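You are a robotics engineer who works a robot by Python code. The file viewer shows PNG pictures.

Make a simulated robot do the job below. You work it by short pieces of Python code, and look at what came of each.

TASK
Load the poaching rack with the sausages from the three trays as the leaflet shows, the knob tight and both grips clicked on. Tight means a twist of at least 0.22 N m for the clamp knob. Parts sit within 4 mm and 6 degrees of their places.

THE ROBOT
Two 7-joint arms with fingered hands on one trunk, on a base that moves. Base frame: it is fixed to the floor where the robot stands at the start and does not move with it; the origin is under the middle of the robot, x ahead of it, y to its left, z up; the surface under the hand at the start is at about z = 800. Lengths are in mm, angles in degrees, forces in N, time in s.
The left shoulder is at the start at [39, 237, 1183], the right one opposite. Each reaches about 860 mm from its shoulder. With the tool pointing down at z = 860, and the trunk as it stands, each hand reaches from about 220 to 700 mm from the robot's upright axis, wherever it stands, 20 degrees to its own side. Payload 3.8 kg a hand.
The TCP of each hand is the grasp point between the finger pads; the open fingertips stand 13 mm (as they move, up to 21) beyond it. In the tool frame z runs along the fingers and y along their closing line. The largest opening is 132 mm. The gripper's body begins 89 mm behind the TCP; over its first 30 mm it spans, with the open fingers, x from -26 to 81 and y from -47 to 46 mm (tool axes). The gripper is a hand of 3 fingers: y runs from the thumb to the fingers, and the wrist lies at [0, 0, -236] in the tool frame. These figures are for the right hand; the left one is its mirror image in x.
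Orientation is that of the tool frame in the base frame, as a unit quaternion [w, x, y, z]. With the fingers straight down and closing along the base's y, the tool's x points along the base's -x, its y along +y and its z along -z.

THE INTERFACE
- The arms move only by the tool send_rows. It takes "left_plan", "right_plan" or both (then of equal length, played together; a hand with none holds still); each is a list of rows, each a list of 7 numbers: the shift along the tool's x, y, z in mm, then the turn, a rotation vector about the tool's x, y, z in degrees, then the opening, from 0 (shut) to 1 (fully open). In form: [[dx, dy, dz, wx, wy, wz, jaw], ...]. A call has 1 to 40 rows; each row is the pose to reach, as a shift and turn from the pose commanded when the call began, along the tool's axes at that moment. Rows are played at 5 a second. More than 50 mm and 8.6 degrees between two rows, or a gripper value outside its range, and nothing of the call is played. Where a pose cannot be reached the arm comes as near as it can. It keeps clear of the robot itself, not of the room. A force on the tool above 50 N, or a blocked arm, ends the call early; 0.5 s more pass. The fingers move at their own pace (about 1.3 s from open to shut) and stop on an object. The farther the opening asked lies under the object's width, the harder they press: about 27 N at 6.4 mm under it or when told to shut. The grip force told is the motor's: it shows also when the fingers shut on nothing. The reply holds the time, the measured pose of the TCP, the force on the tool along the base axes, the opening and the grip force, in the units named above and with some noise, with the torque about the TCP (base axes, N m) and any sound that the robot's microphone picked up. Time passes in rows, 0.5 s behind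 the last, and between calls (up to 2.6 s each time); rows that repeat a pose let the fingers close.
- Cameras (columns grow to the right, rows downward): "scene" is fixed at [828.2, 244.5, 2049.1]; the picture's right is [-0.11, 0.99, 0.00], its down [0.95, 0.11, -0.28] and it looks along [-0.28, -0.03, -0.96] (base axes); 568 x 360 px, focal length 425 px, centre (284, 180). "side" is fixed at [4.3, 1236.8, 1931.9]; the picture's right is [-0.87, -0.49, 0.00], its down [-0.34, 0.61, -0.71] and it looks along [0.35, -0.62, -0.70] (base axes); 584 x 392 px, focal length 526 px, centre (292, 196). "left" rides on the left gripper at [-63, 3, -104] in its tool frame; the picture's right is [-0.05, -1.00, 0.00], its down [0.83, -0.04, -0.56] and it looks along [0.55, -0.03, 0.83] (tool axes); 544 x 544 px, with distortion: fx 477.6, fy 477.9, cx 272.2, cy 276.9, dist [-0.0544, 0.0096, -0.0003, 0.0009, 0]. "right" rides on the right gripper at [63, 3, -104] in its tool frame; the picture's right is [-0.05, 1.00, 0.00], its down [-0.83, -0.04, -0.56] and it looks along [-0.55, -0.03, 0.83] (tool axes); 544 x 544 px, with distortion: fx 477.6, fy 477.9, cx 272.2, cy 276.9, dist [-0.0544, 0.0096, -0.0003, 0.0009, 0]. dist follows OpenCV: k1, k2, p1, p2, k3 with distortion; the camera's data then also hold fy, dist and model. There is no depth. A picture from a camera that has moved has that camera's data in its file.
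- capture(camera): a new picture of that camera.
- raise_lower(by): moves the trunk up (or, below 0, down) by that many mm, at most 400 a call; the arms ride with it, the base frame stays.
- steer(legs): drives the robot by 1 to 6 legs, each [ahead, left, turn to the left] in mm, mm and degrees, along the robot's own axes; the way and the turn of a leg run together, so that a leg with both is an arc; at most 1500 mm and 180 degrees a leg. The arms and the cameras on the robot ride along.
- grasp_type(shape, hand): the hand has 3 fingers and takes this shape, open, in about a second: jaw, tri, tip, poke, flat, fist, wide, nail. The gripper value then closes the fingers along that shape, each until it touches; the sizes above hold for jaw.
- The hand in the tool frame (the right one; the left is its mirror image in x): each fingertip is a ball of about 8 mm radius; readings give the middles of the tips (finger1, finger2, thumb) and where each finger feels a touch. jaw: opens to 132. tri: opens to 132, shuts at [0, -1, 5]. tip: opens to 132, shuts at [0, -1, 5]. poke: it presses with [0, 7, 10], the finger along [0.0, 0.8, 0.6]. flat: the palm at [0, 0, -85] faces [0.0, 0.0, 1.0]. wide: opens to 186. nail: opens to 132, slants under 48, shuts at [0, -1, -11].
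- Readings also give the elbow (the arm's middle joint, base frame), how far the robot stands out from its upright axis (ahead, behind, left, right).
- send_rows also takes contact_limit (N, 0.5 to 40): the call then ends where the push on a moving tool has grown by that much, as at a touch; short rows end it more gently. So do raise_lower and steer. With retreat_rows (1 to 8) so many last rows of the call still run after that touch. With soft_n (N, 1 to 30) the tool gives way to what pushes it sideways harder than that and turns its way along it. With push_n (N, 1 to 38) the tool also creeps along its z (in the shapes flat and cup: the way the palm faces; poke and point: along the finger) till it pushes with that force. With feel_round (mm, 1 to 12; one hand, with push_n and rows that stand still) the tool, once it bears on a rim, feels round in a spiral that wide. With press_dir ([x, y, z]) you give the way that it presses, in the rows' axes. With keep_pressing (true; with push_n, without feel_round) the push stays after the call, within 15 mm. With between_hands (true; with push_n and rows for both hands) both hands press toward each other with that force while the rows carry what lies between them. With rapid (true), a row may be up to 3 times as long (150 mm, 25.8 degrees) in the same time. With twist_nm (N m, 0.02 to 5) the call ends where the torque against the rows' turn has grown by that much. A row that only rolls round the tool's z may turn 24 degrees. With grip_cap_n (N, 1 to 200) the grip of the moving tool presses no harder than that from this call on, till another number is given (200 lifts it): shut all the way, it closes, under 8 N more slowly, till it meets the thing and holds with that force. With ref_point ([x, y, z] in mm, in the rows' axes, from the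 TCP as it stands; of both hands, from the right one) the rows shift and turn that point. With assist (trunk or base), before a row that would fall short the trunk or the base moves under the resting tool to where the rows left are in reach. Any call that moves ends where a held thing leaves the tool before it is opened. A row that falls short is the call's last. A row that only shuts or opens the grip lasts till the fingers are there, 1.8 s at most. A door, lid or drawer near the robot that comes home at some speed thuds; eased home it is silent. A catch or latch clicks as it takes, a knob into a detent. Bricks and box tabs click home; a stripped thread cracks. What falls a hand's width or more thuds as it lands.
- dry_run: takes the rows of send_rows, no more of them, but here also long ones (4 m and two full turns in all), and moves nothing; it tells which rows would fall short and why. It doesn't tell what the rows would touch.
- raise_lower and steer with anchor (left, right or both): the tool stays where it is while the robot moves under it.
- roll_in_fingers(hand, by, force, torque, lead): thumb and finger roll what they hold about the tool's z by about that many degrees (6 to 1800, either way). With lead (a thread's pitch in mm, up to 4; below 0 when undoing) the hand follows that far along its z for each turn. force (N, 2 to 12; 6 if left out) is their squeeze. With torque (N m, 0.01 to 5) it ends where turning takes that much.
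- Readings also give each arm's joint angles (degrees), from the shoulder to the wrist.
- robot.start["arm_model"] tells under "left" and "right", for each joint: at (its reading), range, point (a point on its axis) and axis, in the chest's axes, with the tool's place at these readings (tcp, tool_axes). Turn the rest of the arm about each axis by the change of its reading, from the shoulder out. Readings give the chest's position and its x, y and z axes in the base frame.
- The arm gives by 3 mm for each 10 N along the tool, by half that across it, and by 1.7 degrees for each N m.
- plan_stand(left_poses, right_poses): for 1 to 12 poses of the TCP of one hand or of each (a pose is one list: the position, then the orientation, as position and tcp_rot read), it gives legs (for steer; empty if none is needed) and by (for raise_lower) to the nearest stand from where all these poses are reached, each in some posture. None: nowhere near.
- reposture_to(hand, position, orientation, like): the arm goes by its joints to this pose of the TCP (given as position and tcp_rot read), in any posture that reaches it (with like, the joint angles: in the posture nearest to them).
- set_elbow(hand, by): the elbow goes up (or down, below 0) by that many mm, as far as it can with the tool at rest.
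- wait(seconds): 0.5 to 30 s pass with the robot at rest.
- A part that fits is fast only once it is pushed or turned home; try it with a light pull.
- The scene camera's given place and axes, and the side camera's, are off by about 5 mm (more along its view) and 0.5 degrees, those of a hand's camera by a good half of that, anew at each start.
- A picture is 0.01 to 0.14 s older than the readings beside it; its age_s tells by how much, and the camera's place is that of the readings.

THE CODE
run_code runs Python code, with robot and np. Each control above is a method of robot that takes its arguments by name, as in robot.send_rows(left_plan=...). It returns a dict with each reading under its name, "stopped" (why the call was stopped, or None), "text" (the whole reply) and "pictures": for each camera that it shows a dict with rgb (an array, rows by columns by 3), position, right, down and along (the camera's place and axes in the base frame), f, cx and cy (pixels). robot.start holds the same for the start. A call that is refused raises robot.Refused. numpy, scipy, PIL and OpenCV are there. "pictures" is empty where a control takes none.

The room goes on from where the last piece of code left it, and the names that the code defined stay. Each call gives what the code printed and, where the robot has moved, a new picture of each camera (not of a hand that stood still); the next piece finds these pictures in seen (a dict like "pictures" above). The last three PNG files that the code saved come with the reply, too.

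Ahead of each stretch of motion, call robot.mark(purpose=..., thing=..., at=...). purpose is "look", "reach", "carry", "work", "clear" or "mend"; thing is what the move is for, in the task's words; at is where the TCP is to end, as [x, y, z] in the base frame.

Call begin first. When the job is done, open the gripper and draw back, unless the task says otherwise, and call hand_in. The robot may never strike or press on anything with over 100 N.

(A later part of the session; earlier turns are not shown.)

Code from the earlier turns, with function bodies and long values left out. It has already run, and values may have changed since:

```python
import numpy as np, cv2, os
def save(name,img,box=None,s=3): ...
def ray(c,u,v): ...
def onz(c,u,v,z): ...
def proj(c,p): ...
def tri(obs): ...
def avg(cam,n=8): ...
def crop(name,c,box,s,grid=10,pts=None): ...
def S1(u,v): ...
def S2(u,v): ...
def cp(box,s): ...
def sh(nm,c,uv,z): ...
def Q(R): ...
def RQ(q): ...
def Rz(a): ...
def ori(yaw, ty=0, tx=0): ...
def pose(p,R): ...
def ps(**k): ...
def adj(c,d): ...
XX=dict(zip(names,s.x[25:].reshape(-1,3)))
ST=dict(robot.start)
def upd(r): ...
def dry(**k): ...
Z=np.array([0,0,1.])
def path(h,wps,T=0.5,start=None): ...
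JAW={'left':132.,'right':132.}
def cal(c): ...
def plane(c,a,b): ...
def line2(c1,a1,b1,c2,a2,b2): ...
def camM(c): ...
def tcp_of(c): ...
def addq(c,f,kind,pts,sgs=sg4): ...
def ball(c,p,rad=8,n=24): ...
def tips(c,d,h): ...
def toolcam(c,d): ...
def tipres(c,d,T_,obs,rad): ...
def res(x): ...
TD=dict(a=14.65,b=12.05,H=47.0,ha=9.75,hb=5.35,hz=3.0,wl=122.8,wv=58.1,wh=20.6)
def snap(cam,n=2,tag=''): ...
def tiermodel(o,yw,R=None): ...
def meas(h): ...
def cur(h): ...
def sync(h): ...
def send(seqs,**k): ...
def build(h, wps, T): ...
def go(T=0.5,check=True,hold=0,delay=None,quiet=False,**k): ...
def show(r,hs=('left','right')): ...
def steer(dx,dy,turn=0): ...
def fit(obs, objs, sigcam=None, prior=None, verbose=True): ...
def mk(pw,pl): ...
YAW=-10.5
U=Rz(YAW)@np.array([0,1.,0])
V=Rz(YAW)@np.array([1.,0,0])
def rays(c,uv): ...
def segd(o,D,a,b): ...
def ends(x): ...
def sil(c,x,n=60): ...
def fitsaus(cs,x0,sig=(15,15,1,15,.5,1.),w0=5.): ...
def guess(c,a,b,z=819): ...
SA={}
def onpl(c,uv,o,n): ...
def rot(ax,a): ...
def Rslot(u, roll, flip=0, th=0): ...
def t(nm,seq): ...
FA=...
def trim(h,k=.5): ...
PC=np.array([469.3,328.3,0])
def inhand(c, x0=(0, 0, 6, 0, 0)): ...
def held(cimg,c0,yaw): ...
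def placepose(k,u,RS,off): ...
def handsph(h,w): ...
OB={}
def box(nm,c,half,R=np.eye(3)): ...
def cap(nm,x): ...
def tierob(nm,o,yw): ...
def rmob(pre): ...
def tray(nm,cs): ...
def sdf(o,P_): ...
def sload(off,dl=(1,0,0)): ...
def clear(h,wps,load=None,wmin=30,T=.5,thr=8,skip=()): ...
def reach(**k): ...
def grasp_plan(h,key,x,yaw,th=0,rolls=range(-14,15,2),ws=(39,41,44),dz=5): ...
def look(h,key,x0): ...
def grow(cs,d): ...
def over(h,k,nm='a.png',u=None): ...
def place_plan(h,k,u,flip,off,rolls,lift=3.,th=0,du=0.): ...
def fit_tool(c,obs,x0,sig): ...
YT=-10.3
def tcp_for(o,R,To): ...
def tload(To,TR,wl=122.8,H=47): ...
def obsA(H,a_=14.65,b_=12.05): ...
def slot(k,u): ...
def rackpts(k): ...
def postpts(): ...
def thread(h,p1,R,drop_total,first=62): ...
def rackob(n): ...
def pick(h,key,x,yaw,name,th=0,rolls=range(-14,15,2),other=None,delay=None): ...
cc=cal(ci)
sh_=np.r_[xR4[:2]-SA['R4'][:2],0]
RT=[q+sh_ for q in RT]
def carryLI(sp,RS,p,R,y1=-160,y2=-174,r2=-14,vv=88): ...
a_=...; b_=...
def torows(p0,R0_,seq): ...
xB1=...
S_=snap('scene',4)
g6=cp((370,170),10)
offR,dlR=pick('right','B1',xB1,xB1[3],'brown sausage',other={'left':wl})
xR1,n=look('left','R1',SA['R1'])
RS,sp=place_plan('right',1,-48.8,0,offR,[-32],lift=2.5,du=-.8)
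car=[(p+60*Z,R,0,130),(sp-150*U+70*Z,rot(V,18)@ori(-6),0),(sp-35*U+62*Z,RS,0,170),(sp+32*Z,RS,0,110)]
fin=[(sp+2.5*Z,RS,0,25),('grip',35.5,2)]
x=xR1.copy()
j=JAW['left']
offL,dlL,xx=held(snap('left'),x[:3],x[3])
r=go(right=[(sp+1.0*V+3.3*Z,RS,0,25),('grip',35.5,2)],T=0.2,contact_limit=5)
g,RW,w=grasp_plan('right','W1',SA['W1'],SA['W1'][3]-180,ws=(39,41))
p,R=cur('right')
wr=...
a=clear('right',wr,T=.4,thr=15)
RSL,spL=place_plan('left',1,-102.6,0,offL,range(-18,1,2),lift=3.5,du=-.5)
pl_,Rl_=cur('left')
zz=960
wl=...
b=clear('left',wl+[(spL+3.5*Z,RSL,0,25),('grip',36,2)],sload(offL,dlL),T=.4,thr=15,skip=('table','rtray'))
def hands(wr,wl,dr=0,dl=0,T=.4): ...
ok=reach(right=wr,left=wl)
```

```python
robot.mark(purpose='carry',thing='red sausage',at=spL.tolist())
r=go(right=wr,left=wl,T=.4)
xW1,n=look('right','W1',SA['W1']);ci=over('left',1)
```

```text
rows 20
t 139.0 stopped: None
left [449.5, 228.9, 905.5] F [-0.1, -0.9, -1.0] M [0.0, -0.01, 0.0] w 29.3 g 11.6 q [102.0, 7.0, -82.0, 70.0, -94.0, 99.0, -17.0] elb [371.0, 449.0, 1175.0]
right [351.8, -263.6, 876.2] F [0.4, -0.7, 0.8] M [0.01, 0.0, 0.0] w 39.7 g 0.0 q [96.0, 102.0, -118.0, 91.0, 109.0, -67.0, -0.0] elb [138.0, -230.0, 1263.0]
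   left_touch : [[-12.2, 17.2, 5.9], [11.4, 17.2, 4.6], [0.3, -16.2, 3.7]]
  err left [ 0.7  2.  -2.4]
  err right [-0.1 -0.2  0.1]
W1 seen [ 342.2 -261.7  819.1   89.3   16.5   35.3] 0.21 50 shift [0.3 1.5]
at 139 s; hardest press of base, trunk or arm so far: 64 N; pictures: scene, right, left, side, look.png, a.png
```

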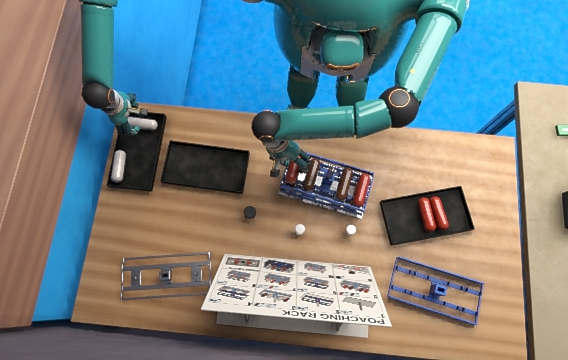

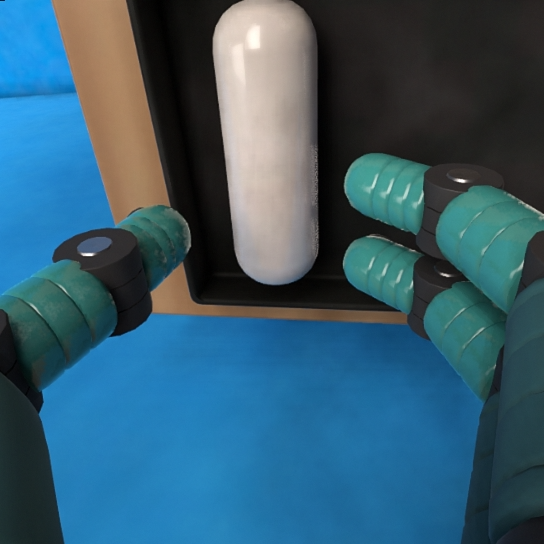

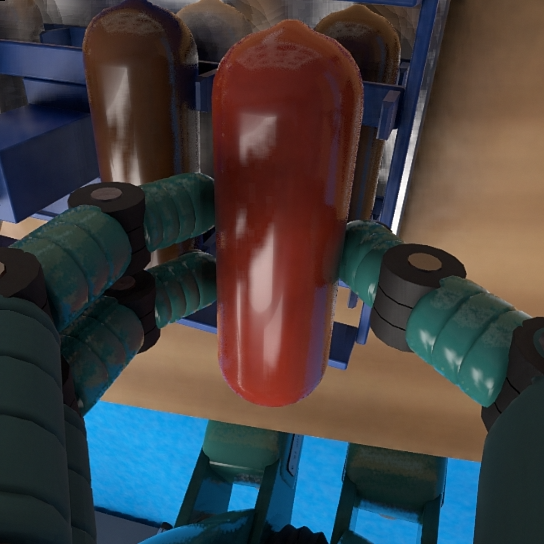

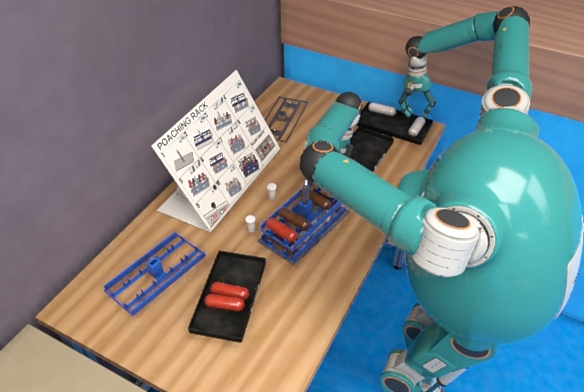

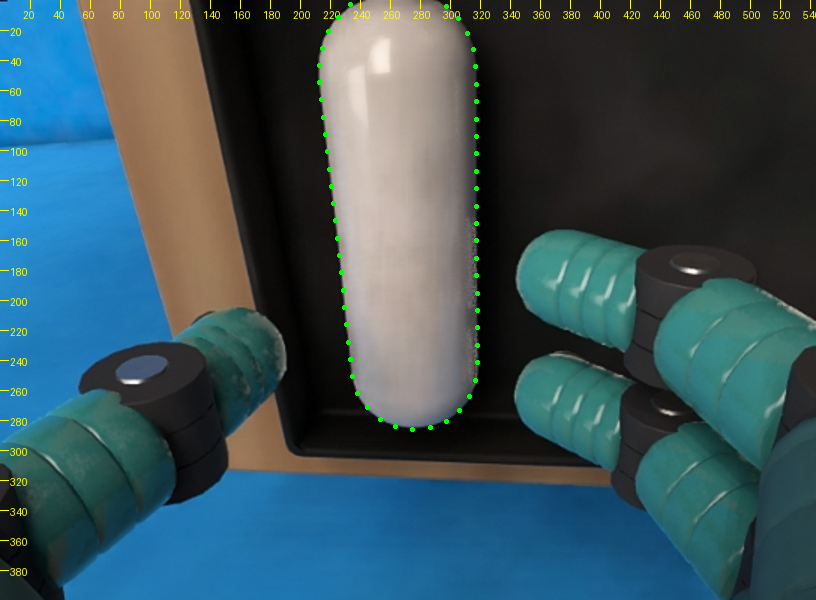

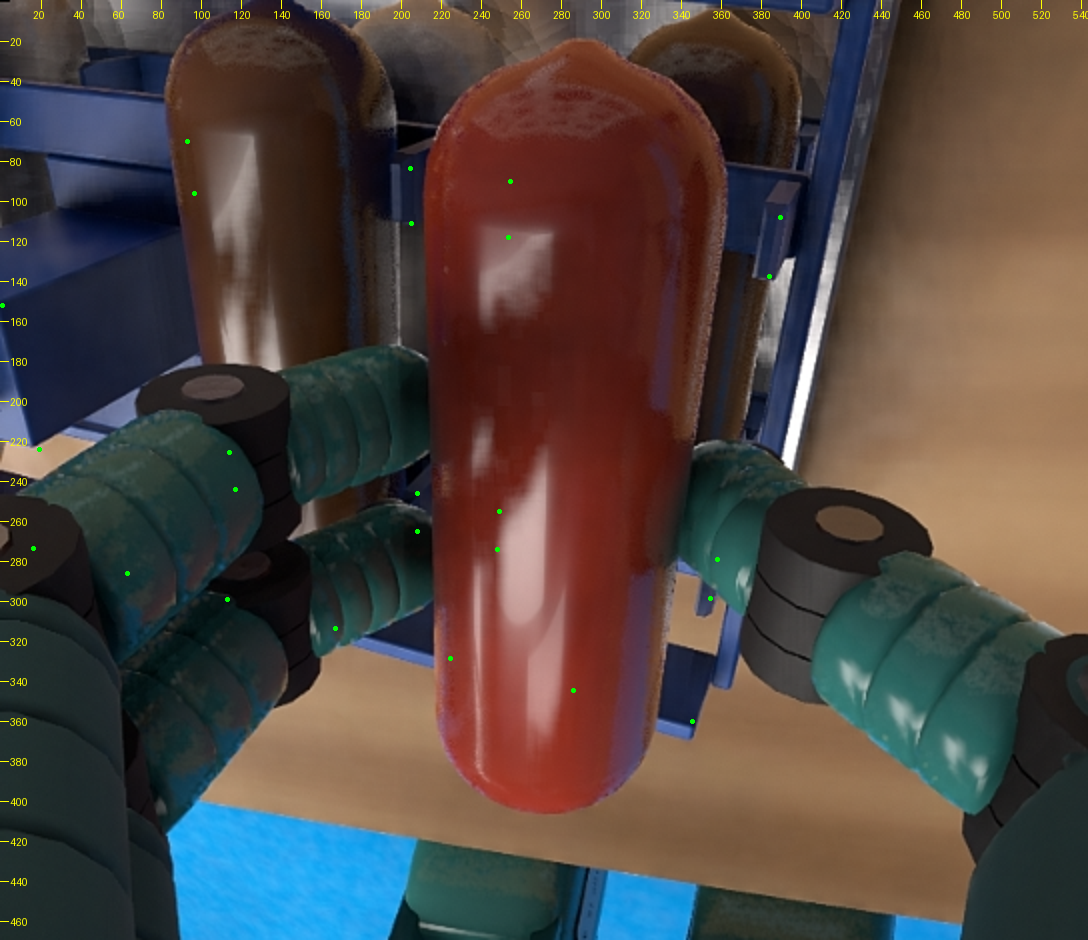

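```python
trim('left',.5)
r=go(left=[(spL+1.5*U-.7*V+4.5*Z,RSL,0,25),('grip',36,2)],T=0.2,contact_limit=5)
ci=over('left',1,u=-102.6);cap('s1RO',np.r_[slot(1,-102.6),YAW,16.5,35.3])
hubB=np.r_[FA['B'][:2],0];RB=ori(FA['B'][5],-42);preB=hubB+832*Z-RB[:,2]*75
p,R=cur('left');zz=965
wl=[(p-28*R[:,2],R,42,70),(p-10*U-15*V+65*Z,R,46,150),(PC-55*V-30*U+1010*Z,ori(YAW),50),(PC-20*V+120*U+1010*Z,ori(YAW,-10),56),(preB+np.array([-60,-15,60]),RB,60),(preB,RB,60,140)]
a=clear('left',wl,T=.5,thr=25);ok=reach(left=wl)
gB=hubB+831*Z-5*RB[:,2];RPB=ori(YAW,-42);tp=PC+1031*Z-5*RPB[:,2]
ok2=reach(left=wl+[(gB,RB,0),(gB+60*Z,RB,0),(np.array([560,600,1020]),RB,0),(tp+100*U+25*Z,RPB,0),(tp,RPB,0),(tp-100*Z,RPB,0)])
```

```text
rows 9
t 141.7 stopped: None
left [448.0, 227.7, 879.2] F [1.5, 2.2, 3.0] M [-0.01, 0.03, 0.05] w 35.1 g 0.0 q [100.0, 6.0, -84.0, 70.0, -96.0, 97.0, -16.0] elb [373.0, 444.0, 1164.0]
   left_mean force : [0.72, 2.09, 1.86]
   left_touch : [None, None, [4.9, -23.9, 11.4]]
   right_mean force : [-0.35, 0.07, -0.41]
  err left [-0.3 -0.8 -1.2]
clear 22 rows [(0.1, 'hand', 's1RO', 1), (2.7, 'hand', 's1RI', 1), (5.2, 'hand', 'T1 pin-1_-68', 1), (5.9, 'hand', 'T1 pin-1_-83', 1), (8.5, 'hand', 'T1 pin1_-68', 1), (9.1, 'hand', 'T1 pin1_-83', 1), (11.8, 'hand', 'T1 pin-1_-121', 1), (13.3, 'hand', 'T1 rail-1', 1), (16.6, 'hand', 'T1 pin1_-121', 1), (17.3, 'hand', 'post', 7)]
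every row is in reach
every row is in reach
at 142 s; hardest press of base, trunk or arm so far: 64 N; pictures: scene, left, side, a.png
```

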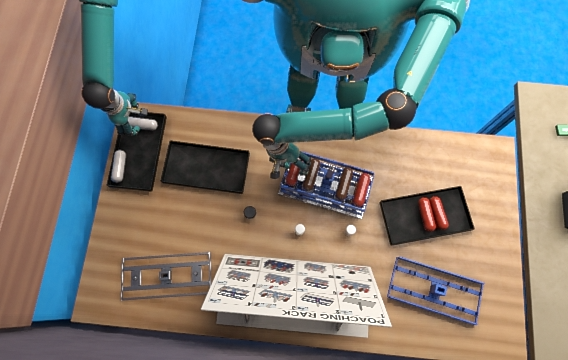

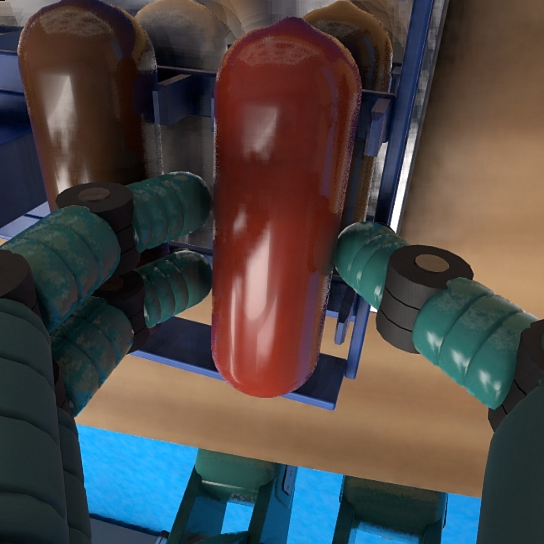

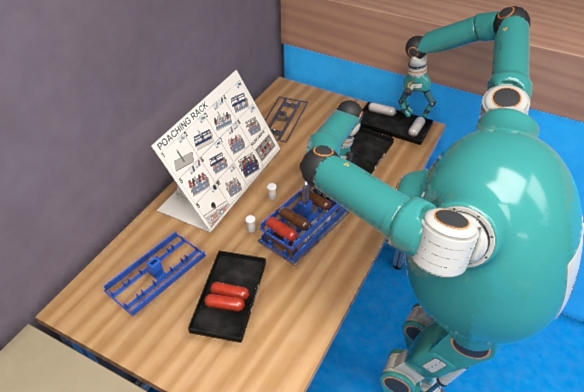

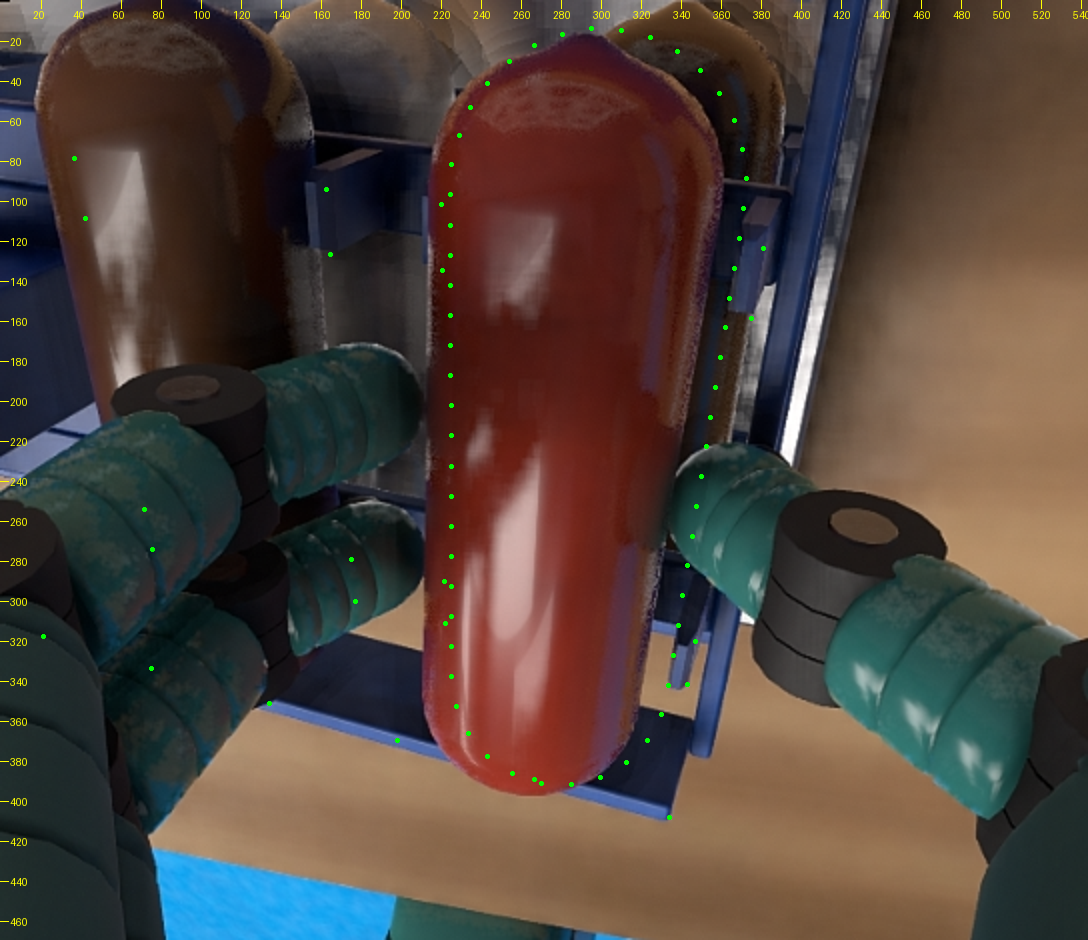

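```python
robot.mark(purpose='reach',thing='third blue tier',at=gB.tolist())
r=go(left=wl)
LB=snap('left');S_=snap('scene',6)
TD['H']=48
crop('a.png',LB,(100,0,460,330),3.6,20,proj(cal(LB),tiermodel(hubB+801*Z,FA['B'][5])))
crop('b.png',S_,(270,135,390,230),11,10,np.r_[proj(cal(S_),rackpts(1)[36:]),np.concatenate([sil(cal(S_),np.r_[slot(1,u),YAW,16.5,35.3],24)[0] for u in(-102.6,-48.8,48.8,102.6)])])
```

```text
rows 22
t 146.5 stopped: None
left [687.6, 671.7, 890.1] F [1.0, 1.1, 0.0] M [0.01, 0.01, -0.02] w 59.6 g 0.0 q [70.0, 72.0, -71.0, 84.0, -111.0, 35.0, -61.0] elb [266.0, 804.0, 1151.0]
  err left [-1.1 -0.8  2.4]
at 147 s; hardest press of base, trunk or arm so far: 64 N; pictures: scene, left, side, a.png, b.png
```

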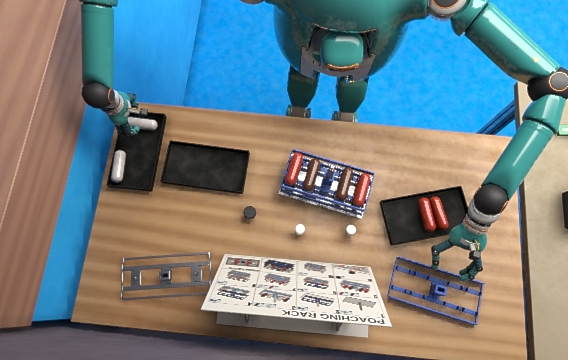

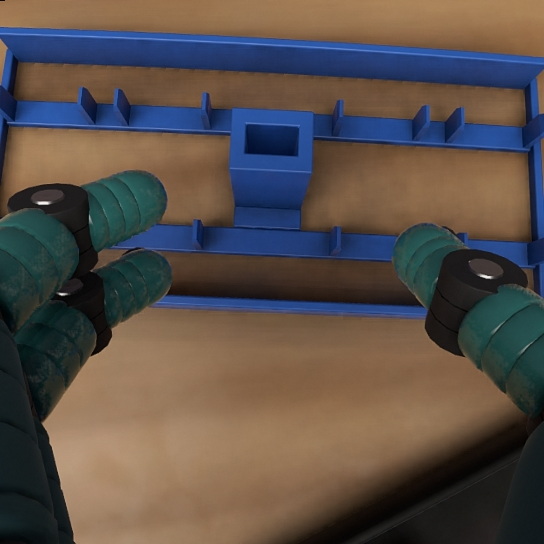

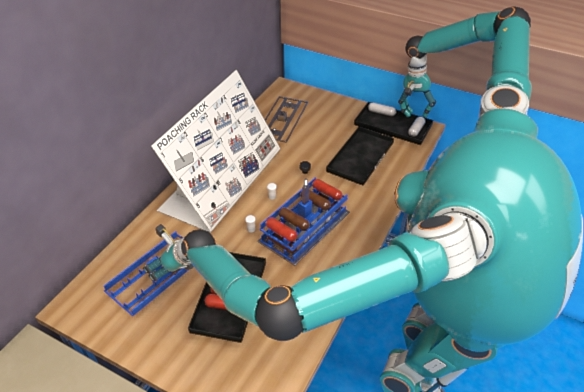

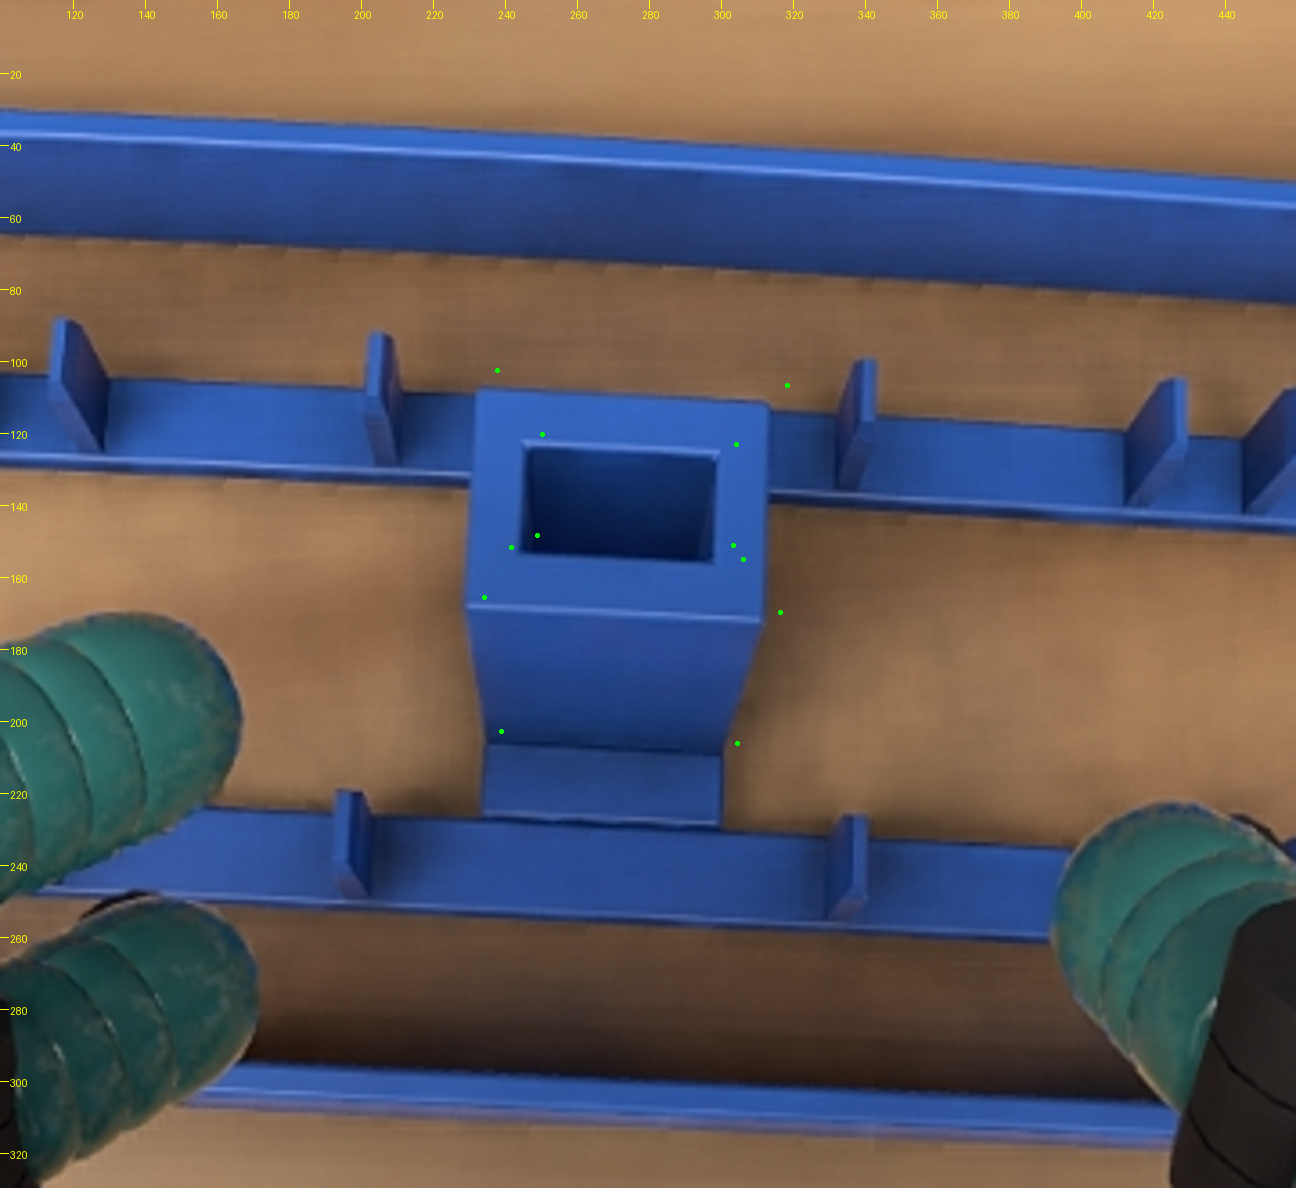

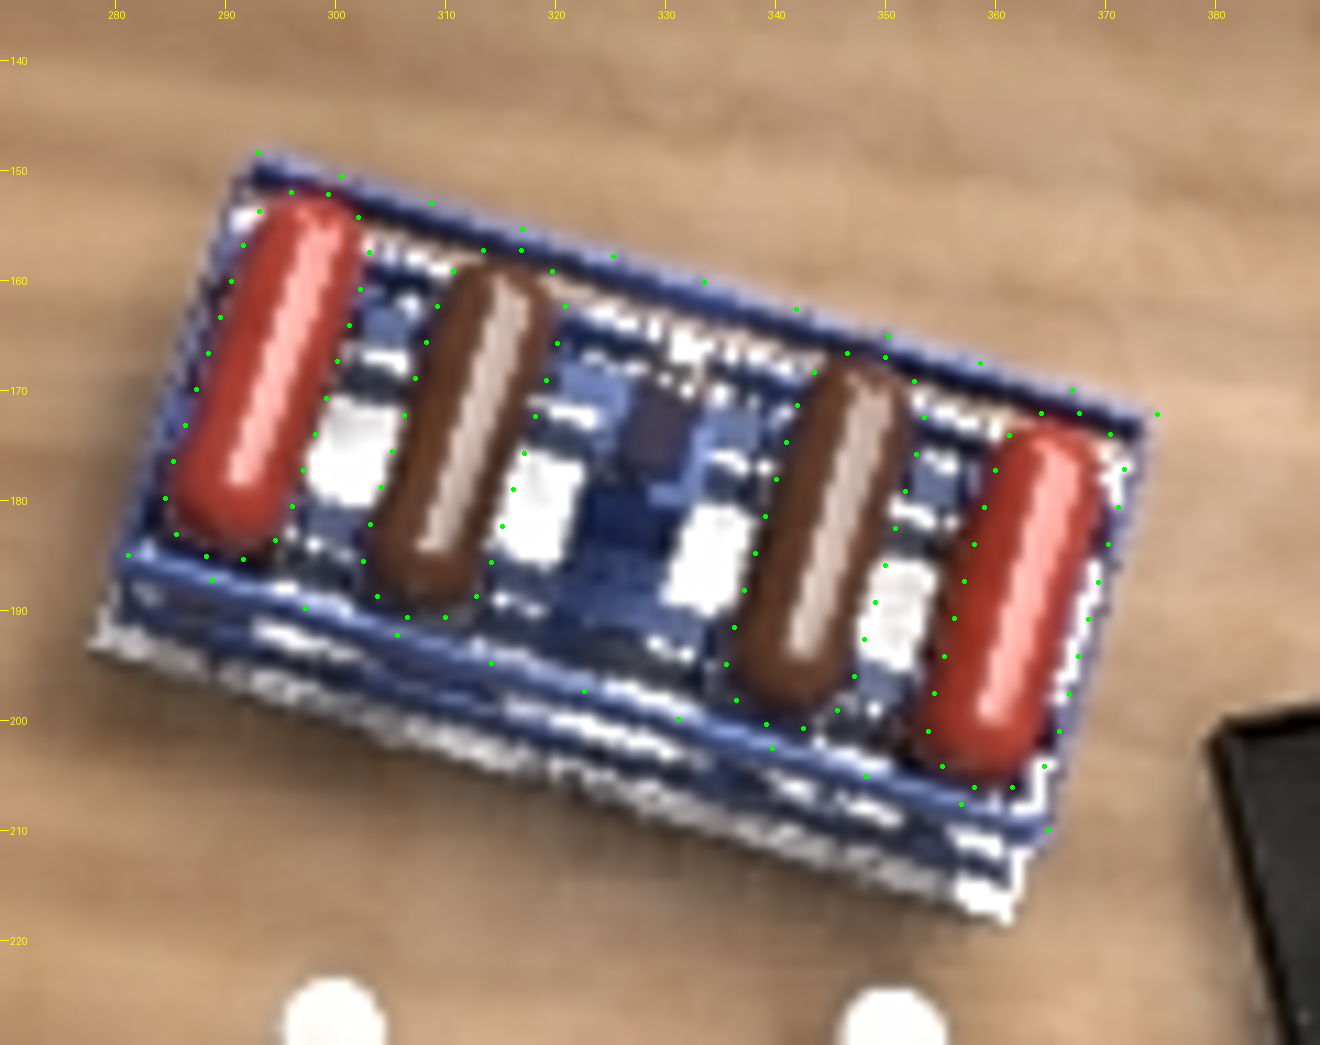

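```python
g36=cp((100,0),3.6);H=48
oB=[((b_,a_,H),g36(477,387)),((b_,-a_,H),g36(769,402)),((-b_,-a_,H),g36(762,622)),((-b_,a_,H),g36(464,606)),((-b_,a_,3),g36(485,742)),((-b_,-a_,3),g36(723,755))]
ToB,TRB=fit_tool(LB,oB,np.r_[hubB[:2],801,0,0,FA['B'][5]],np.array([4,4,1.,.2,.2,.4]))
cc=cal(LB);a=onz(cc,*g36(0,110),821.6);b=onz(cc,*g36(1296,182),821.6);print('wall yaw',np.degrees(np.arctan2(*(a-b)[1::-1]))-90)
p,R=tcp_of(LB);oB_=p+R@ToB;yB=np.degrees(np.arctan2(*(a-b)[1::-1]))-90
trim('left',.5);RB=ori(yB,-42);gB=oB_+31*Z-5*RB[:,2];rmob('tB');tierob('tB',oB_,yB)
wl=[(gB-14*RB[:,2],RB,50,110),(gB,RB,48,45),('grip',0,2)]
clear('left',wl,T=.4,thr=12,wmin=29)
r=go(left=wl,T=.4,grip_cap_n=27)
LB1=snap('left');crop('a.png',LB1,(130,60,430,360),4,20,proj(cal(LB1),tiermodel(oB_,yB)))
```

```text
Traceback (most recent call last):
  File "code71", line 3, in <module>
    oB=[((b_,a_,H),g36(477,387)),((b_,-a_,H),g36(769,402)),((-b_,-a_,H),g36(762,622)),((-b_,a_,H),g36(464,606)),((-b_,a_,3),g36(485,742)),((-b_,-a_,3),g36(723,755))]
                                      ^^^
TypeError: bad operand type for unary -: 'tuple'
at 147 s; hardest press of base, trunk or arm so far: 64 N; pictures: none, as the robot has not moved
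```

```python
g36=cp((100,0),3.6);H=48;HA,HB=14.65,12.05
oB=[((HB,HA,H),g36(477,387)),((HB,-HA,H),g36(769,402)),((-HB,-HA,H),g36(762,622)),((-HB,HA,H),g36(464,606)),((-HB,HA,3),g36(485,742)),((-HB,-HA,3),g36(723,755))]
ToB,TRB=fit_tool(LB,oB,np.r_[hubB[:2],801,0,0,FA['B'][5]],np.array([4,4,1.,.2,.2,.4]))
cc=cal(LB);a=onz(cc,*g36(0,110),821.6);b=onz(cc,*g36(1296,182),821.6);yB=np.degrees(np.arctan2(*(a-b)[1::-1]))-90;print('wall yaw',yB)
p,R=tcp_of(LB);oB_=p+R@ToB
assert abs(yB+10.6)<1.5 and np.linalg.norm(oB_[:2]-hubB[:2])<5
trim('left',.5);RB=ori(yB,-42);gB=oB_+31*Z-5*RB[:,2];rmob('tB');tierob('tB',oB_,yB)
wl=[(gB-14*RB[:,2],RB,50,110),(gB,RB,48,45),('grip',0,2)]
clear('left',wl,T=.4,thr=12,wmin=29)
r=go(left=wl,T=.4,grip_cap_n=27)
LB1=snap('left');crop('a.png',LB1,(130,60,430,360),4,20,proj(cal(LB1),tiermodel(oB_,yB)))
```

```text
[736.92 665.35 800.75  -0.01   0.1  -10.7 ] [ 0.8 -2.2 -0.4 -1.9 -0.3  2.   0.2  2.5  0.6  0.3 -0.8 -0.5 -0.3  0.5 -0.3 -0.   0.5 -0.2]
wall yaw -10.623592107649117
clear 9 rows [(-0.4, 'hand', 'tB hub', 8), (4.1, 'hand', 'tB pin-1_29', 8)]
rows 9
t 149.9 stopped: None
left [734.0, 666.0, 837.7] F [0.2, -0.7, 0.4] M [0.01, 0.0, 0.01] w 27.3 g 27.0 q [70.0, 59.0, -72.0, 64.0, -106.0, 30.0, -72.0] elb [302.0, 764.0, 1110.0]
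   left_mean force : [0.21, -0.13, 0.22]
   left_touch : [[-11.1, 14.7, 4.8], [11.5, 15.1, 4.5], [-0.3, -15.2, 3.3]]
   right_mean force : [-0.25, 0.12, 0.11]
  err left [0.4 0.  2.2]
at 150 s; hardest press of base, trunk or arm so far: 64 N; pictures: scene, left, side, a.png
```

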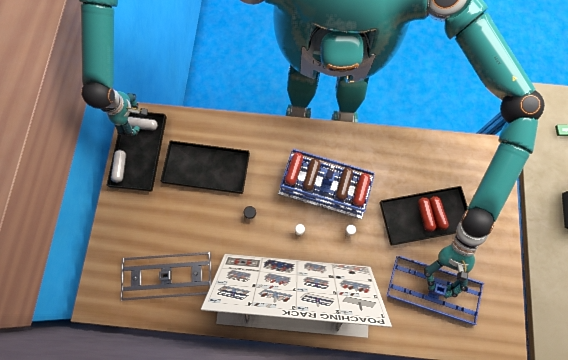

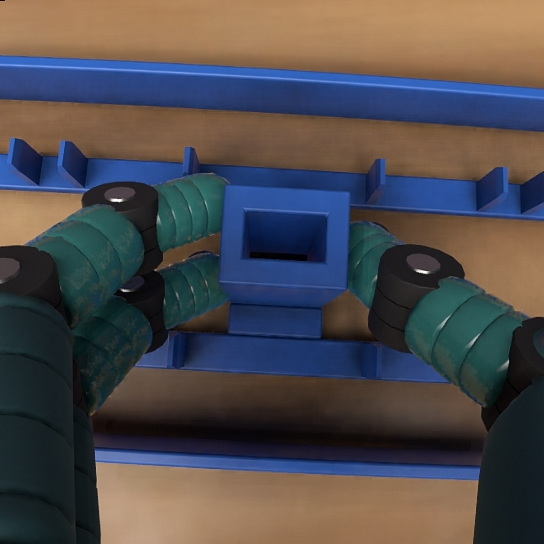

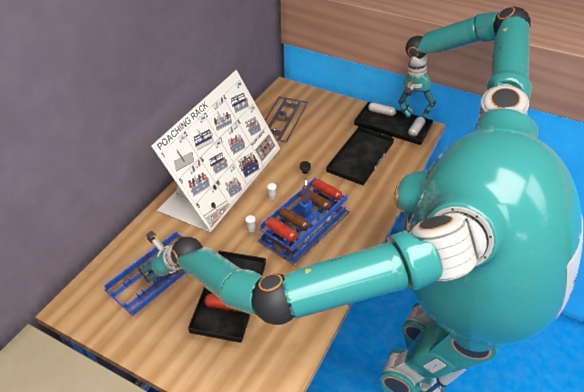

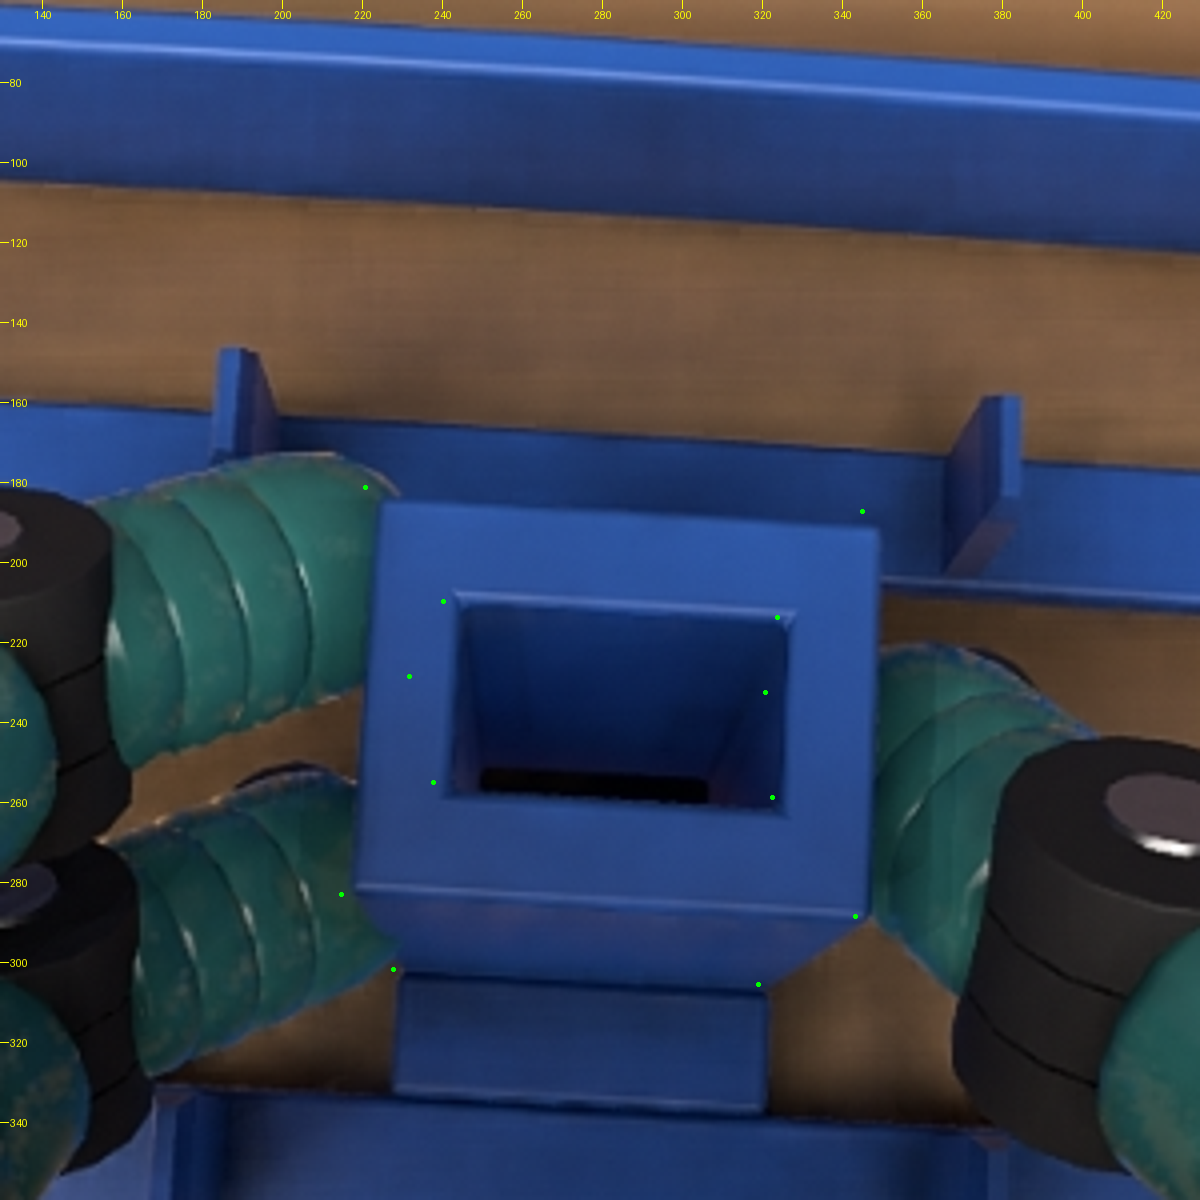

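```python
g4b=cp((130,60),4);HB2=11.6
oB=[((HB2,HA,H),g4b(381,501)),((HB2,-HA,H),g4b(880,529)),((-HB2,-HA,H),g4b(869,916)),((-HB2,HA,H),g4b(354,889)),((-HB2,HA,3),g4b(399,975)),((-HB2,-HA,3),g4b(766,991))]
ToB,TRB=fit_tool(LB1,oB,np.r_[oB_,0,0,yB],np.array([3,3,1.,.15,.15,.5]));print(ToB)
rmob('tB');RPB=Rz(YT)@TRB.T;p,R=cur('left');tp=tcp_for(PC+1000*Z,RPB,ToB)
wl=[(p+55*Z,R,0,120),(np.array([590,640,990]),R,0),(tp+135*U+24*Z,RPB,0),(tp+20*U+14*Z,RPB,0,160),(tp,RPB,0,60)]
a=clear('left',wl,tload(ToB,TRB),thr=35,wmin=28,skip=('table',));ok=reach(left=wl+[(tp-97*Z,RPB,0)])
assert ok and a>8
robot.mark(purpose='carry',thing='third blue tier',at=(tp-96*Z).tolist())
r=go(left=wl)
LB2=snap('left');S_=snap('scene',6);p,R=tcp_of(LB2);print('hub bottom',p+R@ToB,PC)
crop('a.png',LB2,(130,60,430,360),4,20,np.r_[proj(cal(LB2),postpts()),proj(cal(LB2),tiermodel(p+R@ToB,0,R@TRB))])
crop('b.png',LB2,(0,0,544,544),2,20,proj(cal(LB2),rackpts(1)))
crop('c.png',S_,(270,115,400,230),11,10,proj(cal(S_),tiermodel(p+R@ToB,0,R@TRB)))
```

```text
[736.   664.77 800.95   0.11   0.43 -11.09] [-0.  -0.5 -0.9 -0.4 -0.1  1.3  0.1  1.3  1.1 -1.7  0.2 -0.3 -0.3 -0.2  0.2  0.7  2.8 -0.9]
[22.1068043  -0.84619397 26.46288788]
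clear 20 rows [(22.7, 'load', 'post', 20), (25.4, 'hand', 'post', 20), (30.1, 'load', 'rtray2', 1), (32.6, 'load', 'rtray3', 1)]
every row is in reach
rows 20
t 154.3 stopped: None
left [468.3, 328.5, 1034.4] F [-0.3, -0.1, 0.5] M [-0.04, 0.0, -0.02] w 27.3 g 27.4 q [96.0, 43.0, -69.0, 131.0, -128.0, 97.0, 6.0] elb [378.0, 646.0, 1202.0]
   left_touch : [[-12.7, 14.8, 4.8], [11.0, 14.5, 3.0], [0.0, -15.3, 2.7]]
  err left [ 0.5 -0.8 -0. ]
hub bottom [468.82609607 328.99715123 999.35213153] [469.3 328.3   0. ]
at 154 s; hardest press of base, trunk or arm so far: 64 N; pictures: scene, left, side, a.png, b.png, c.png
```

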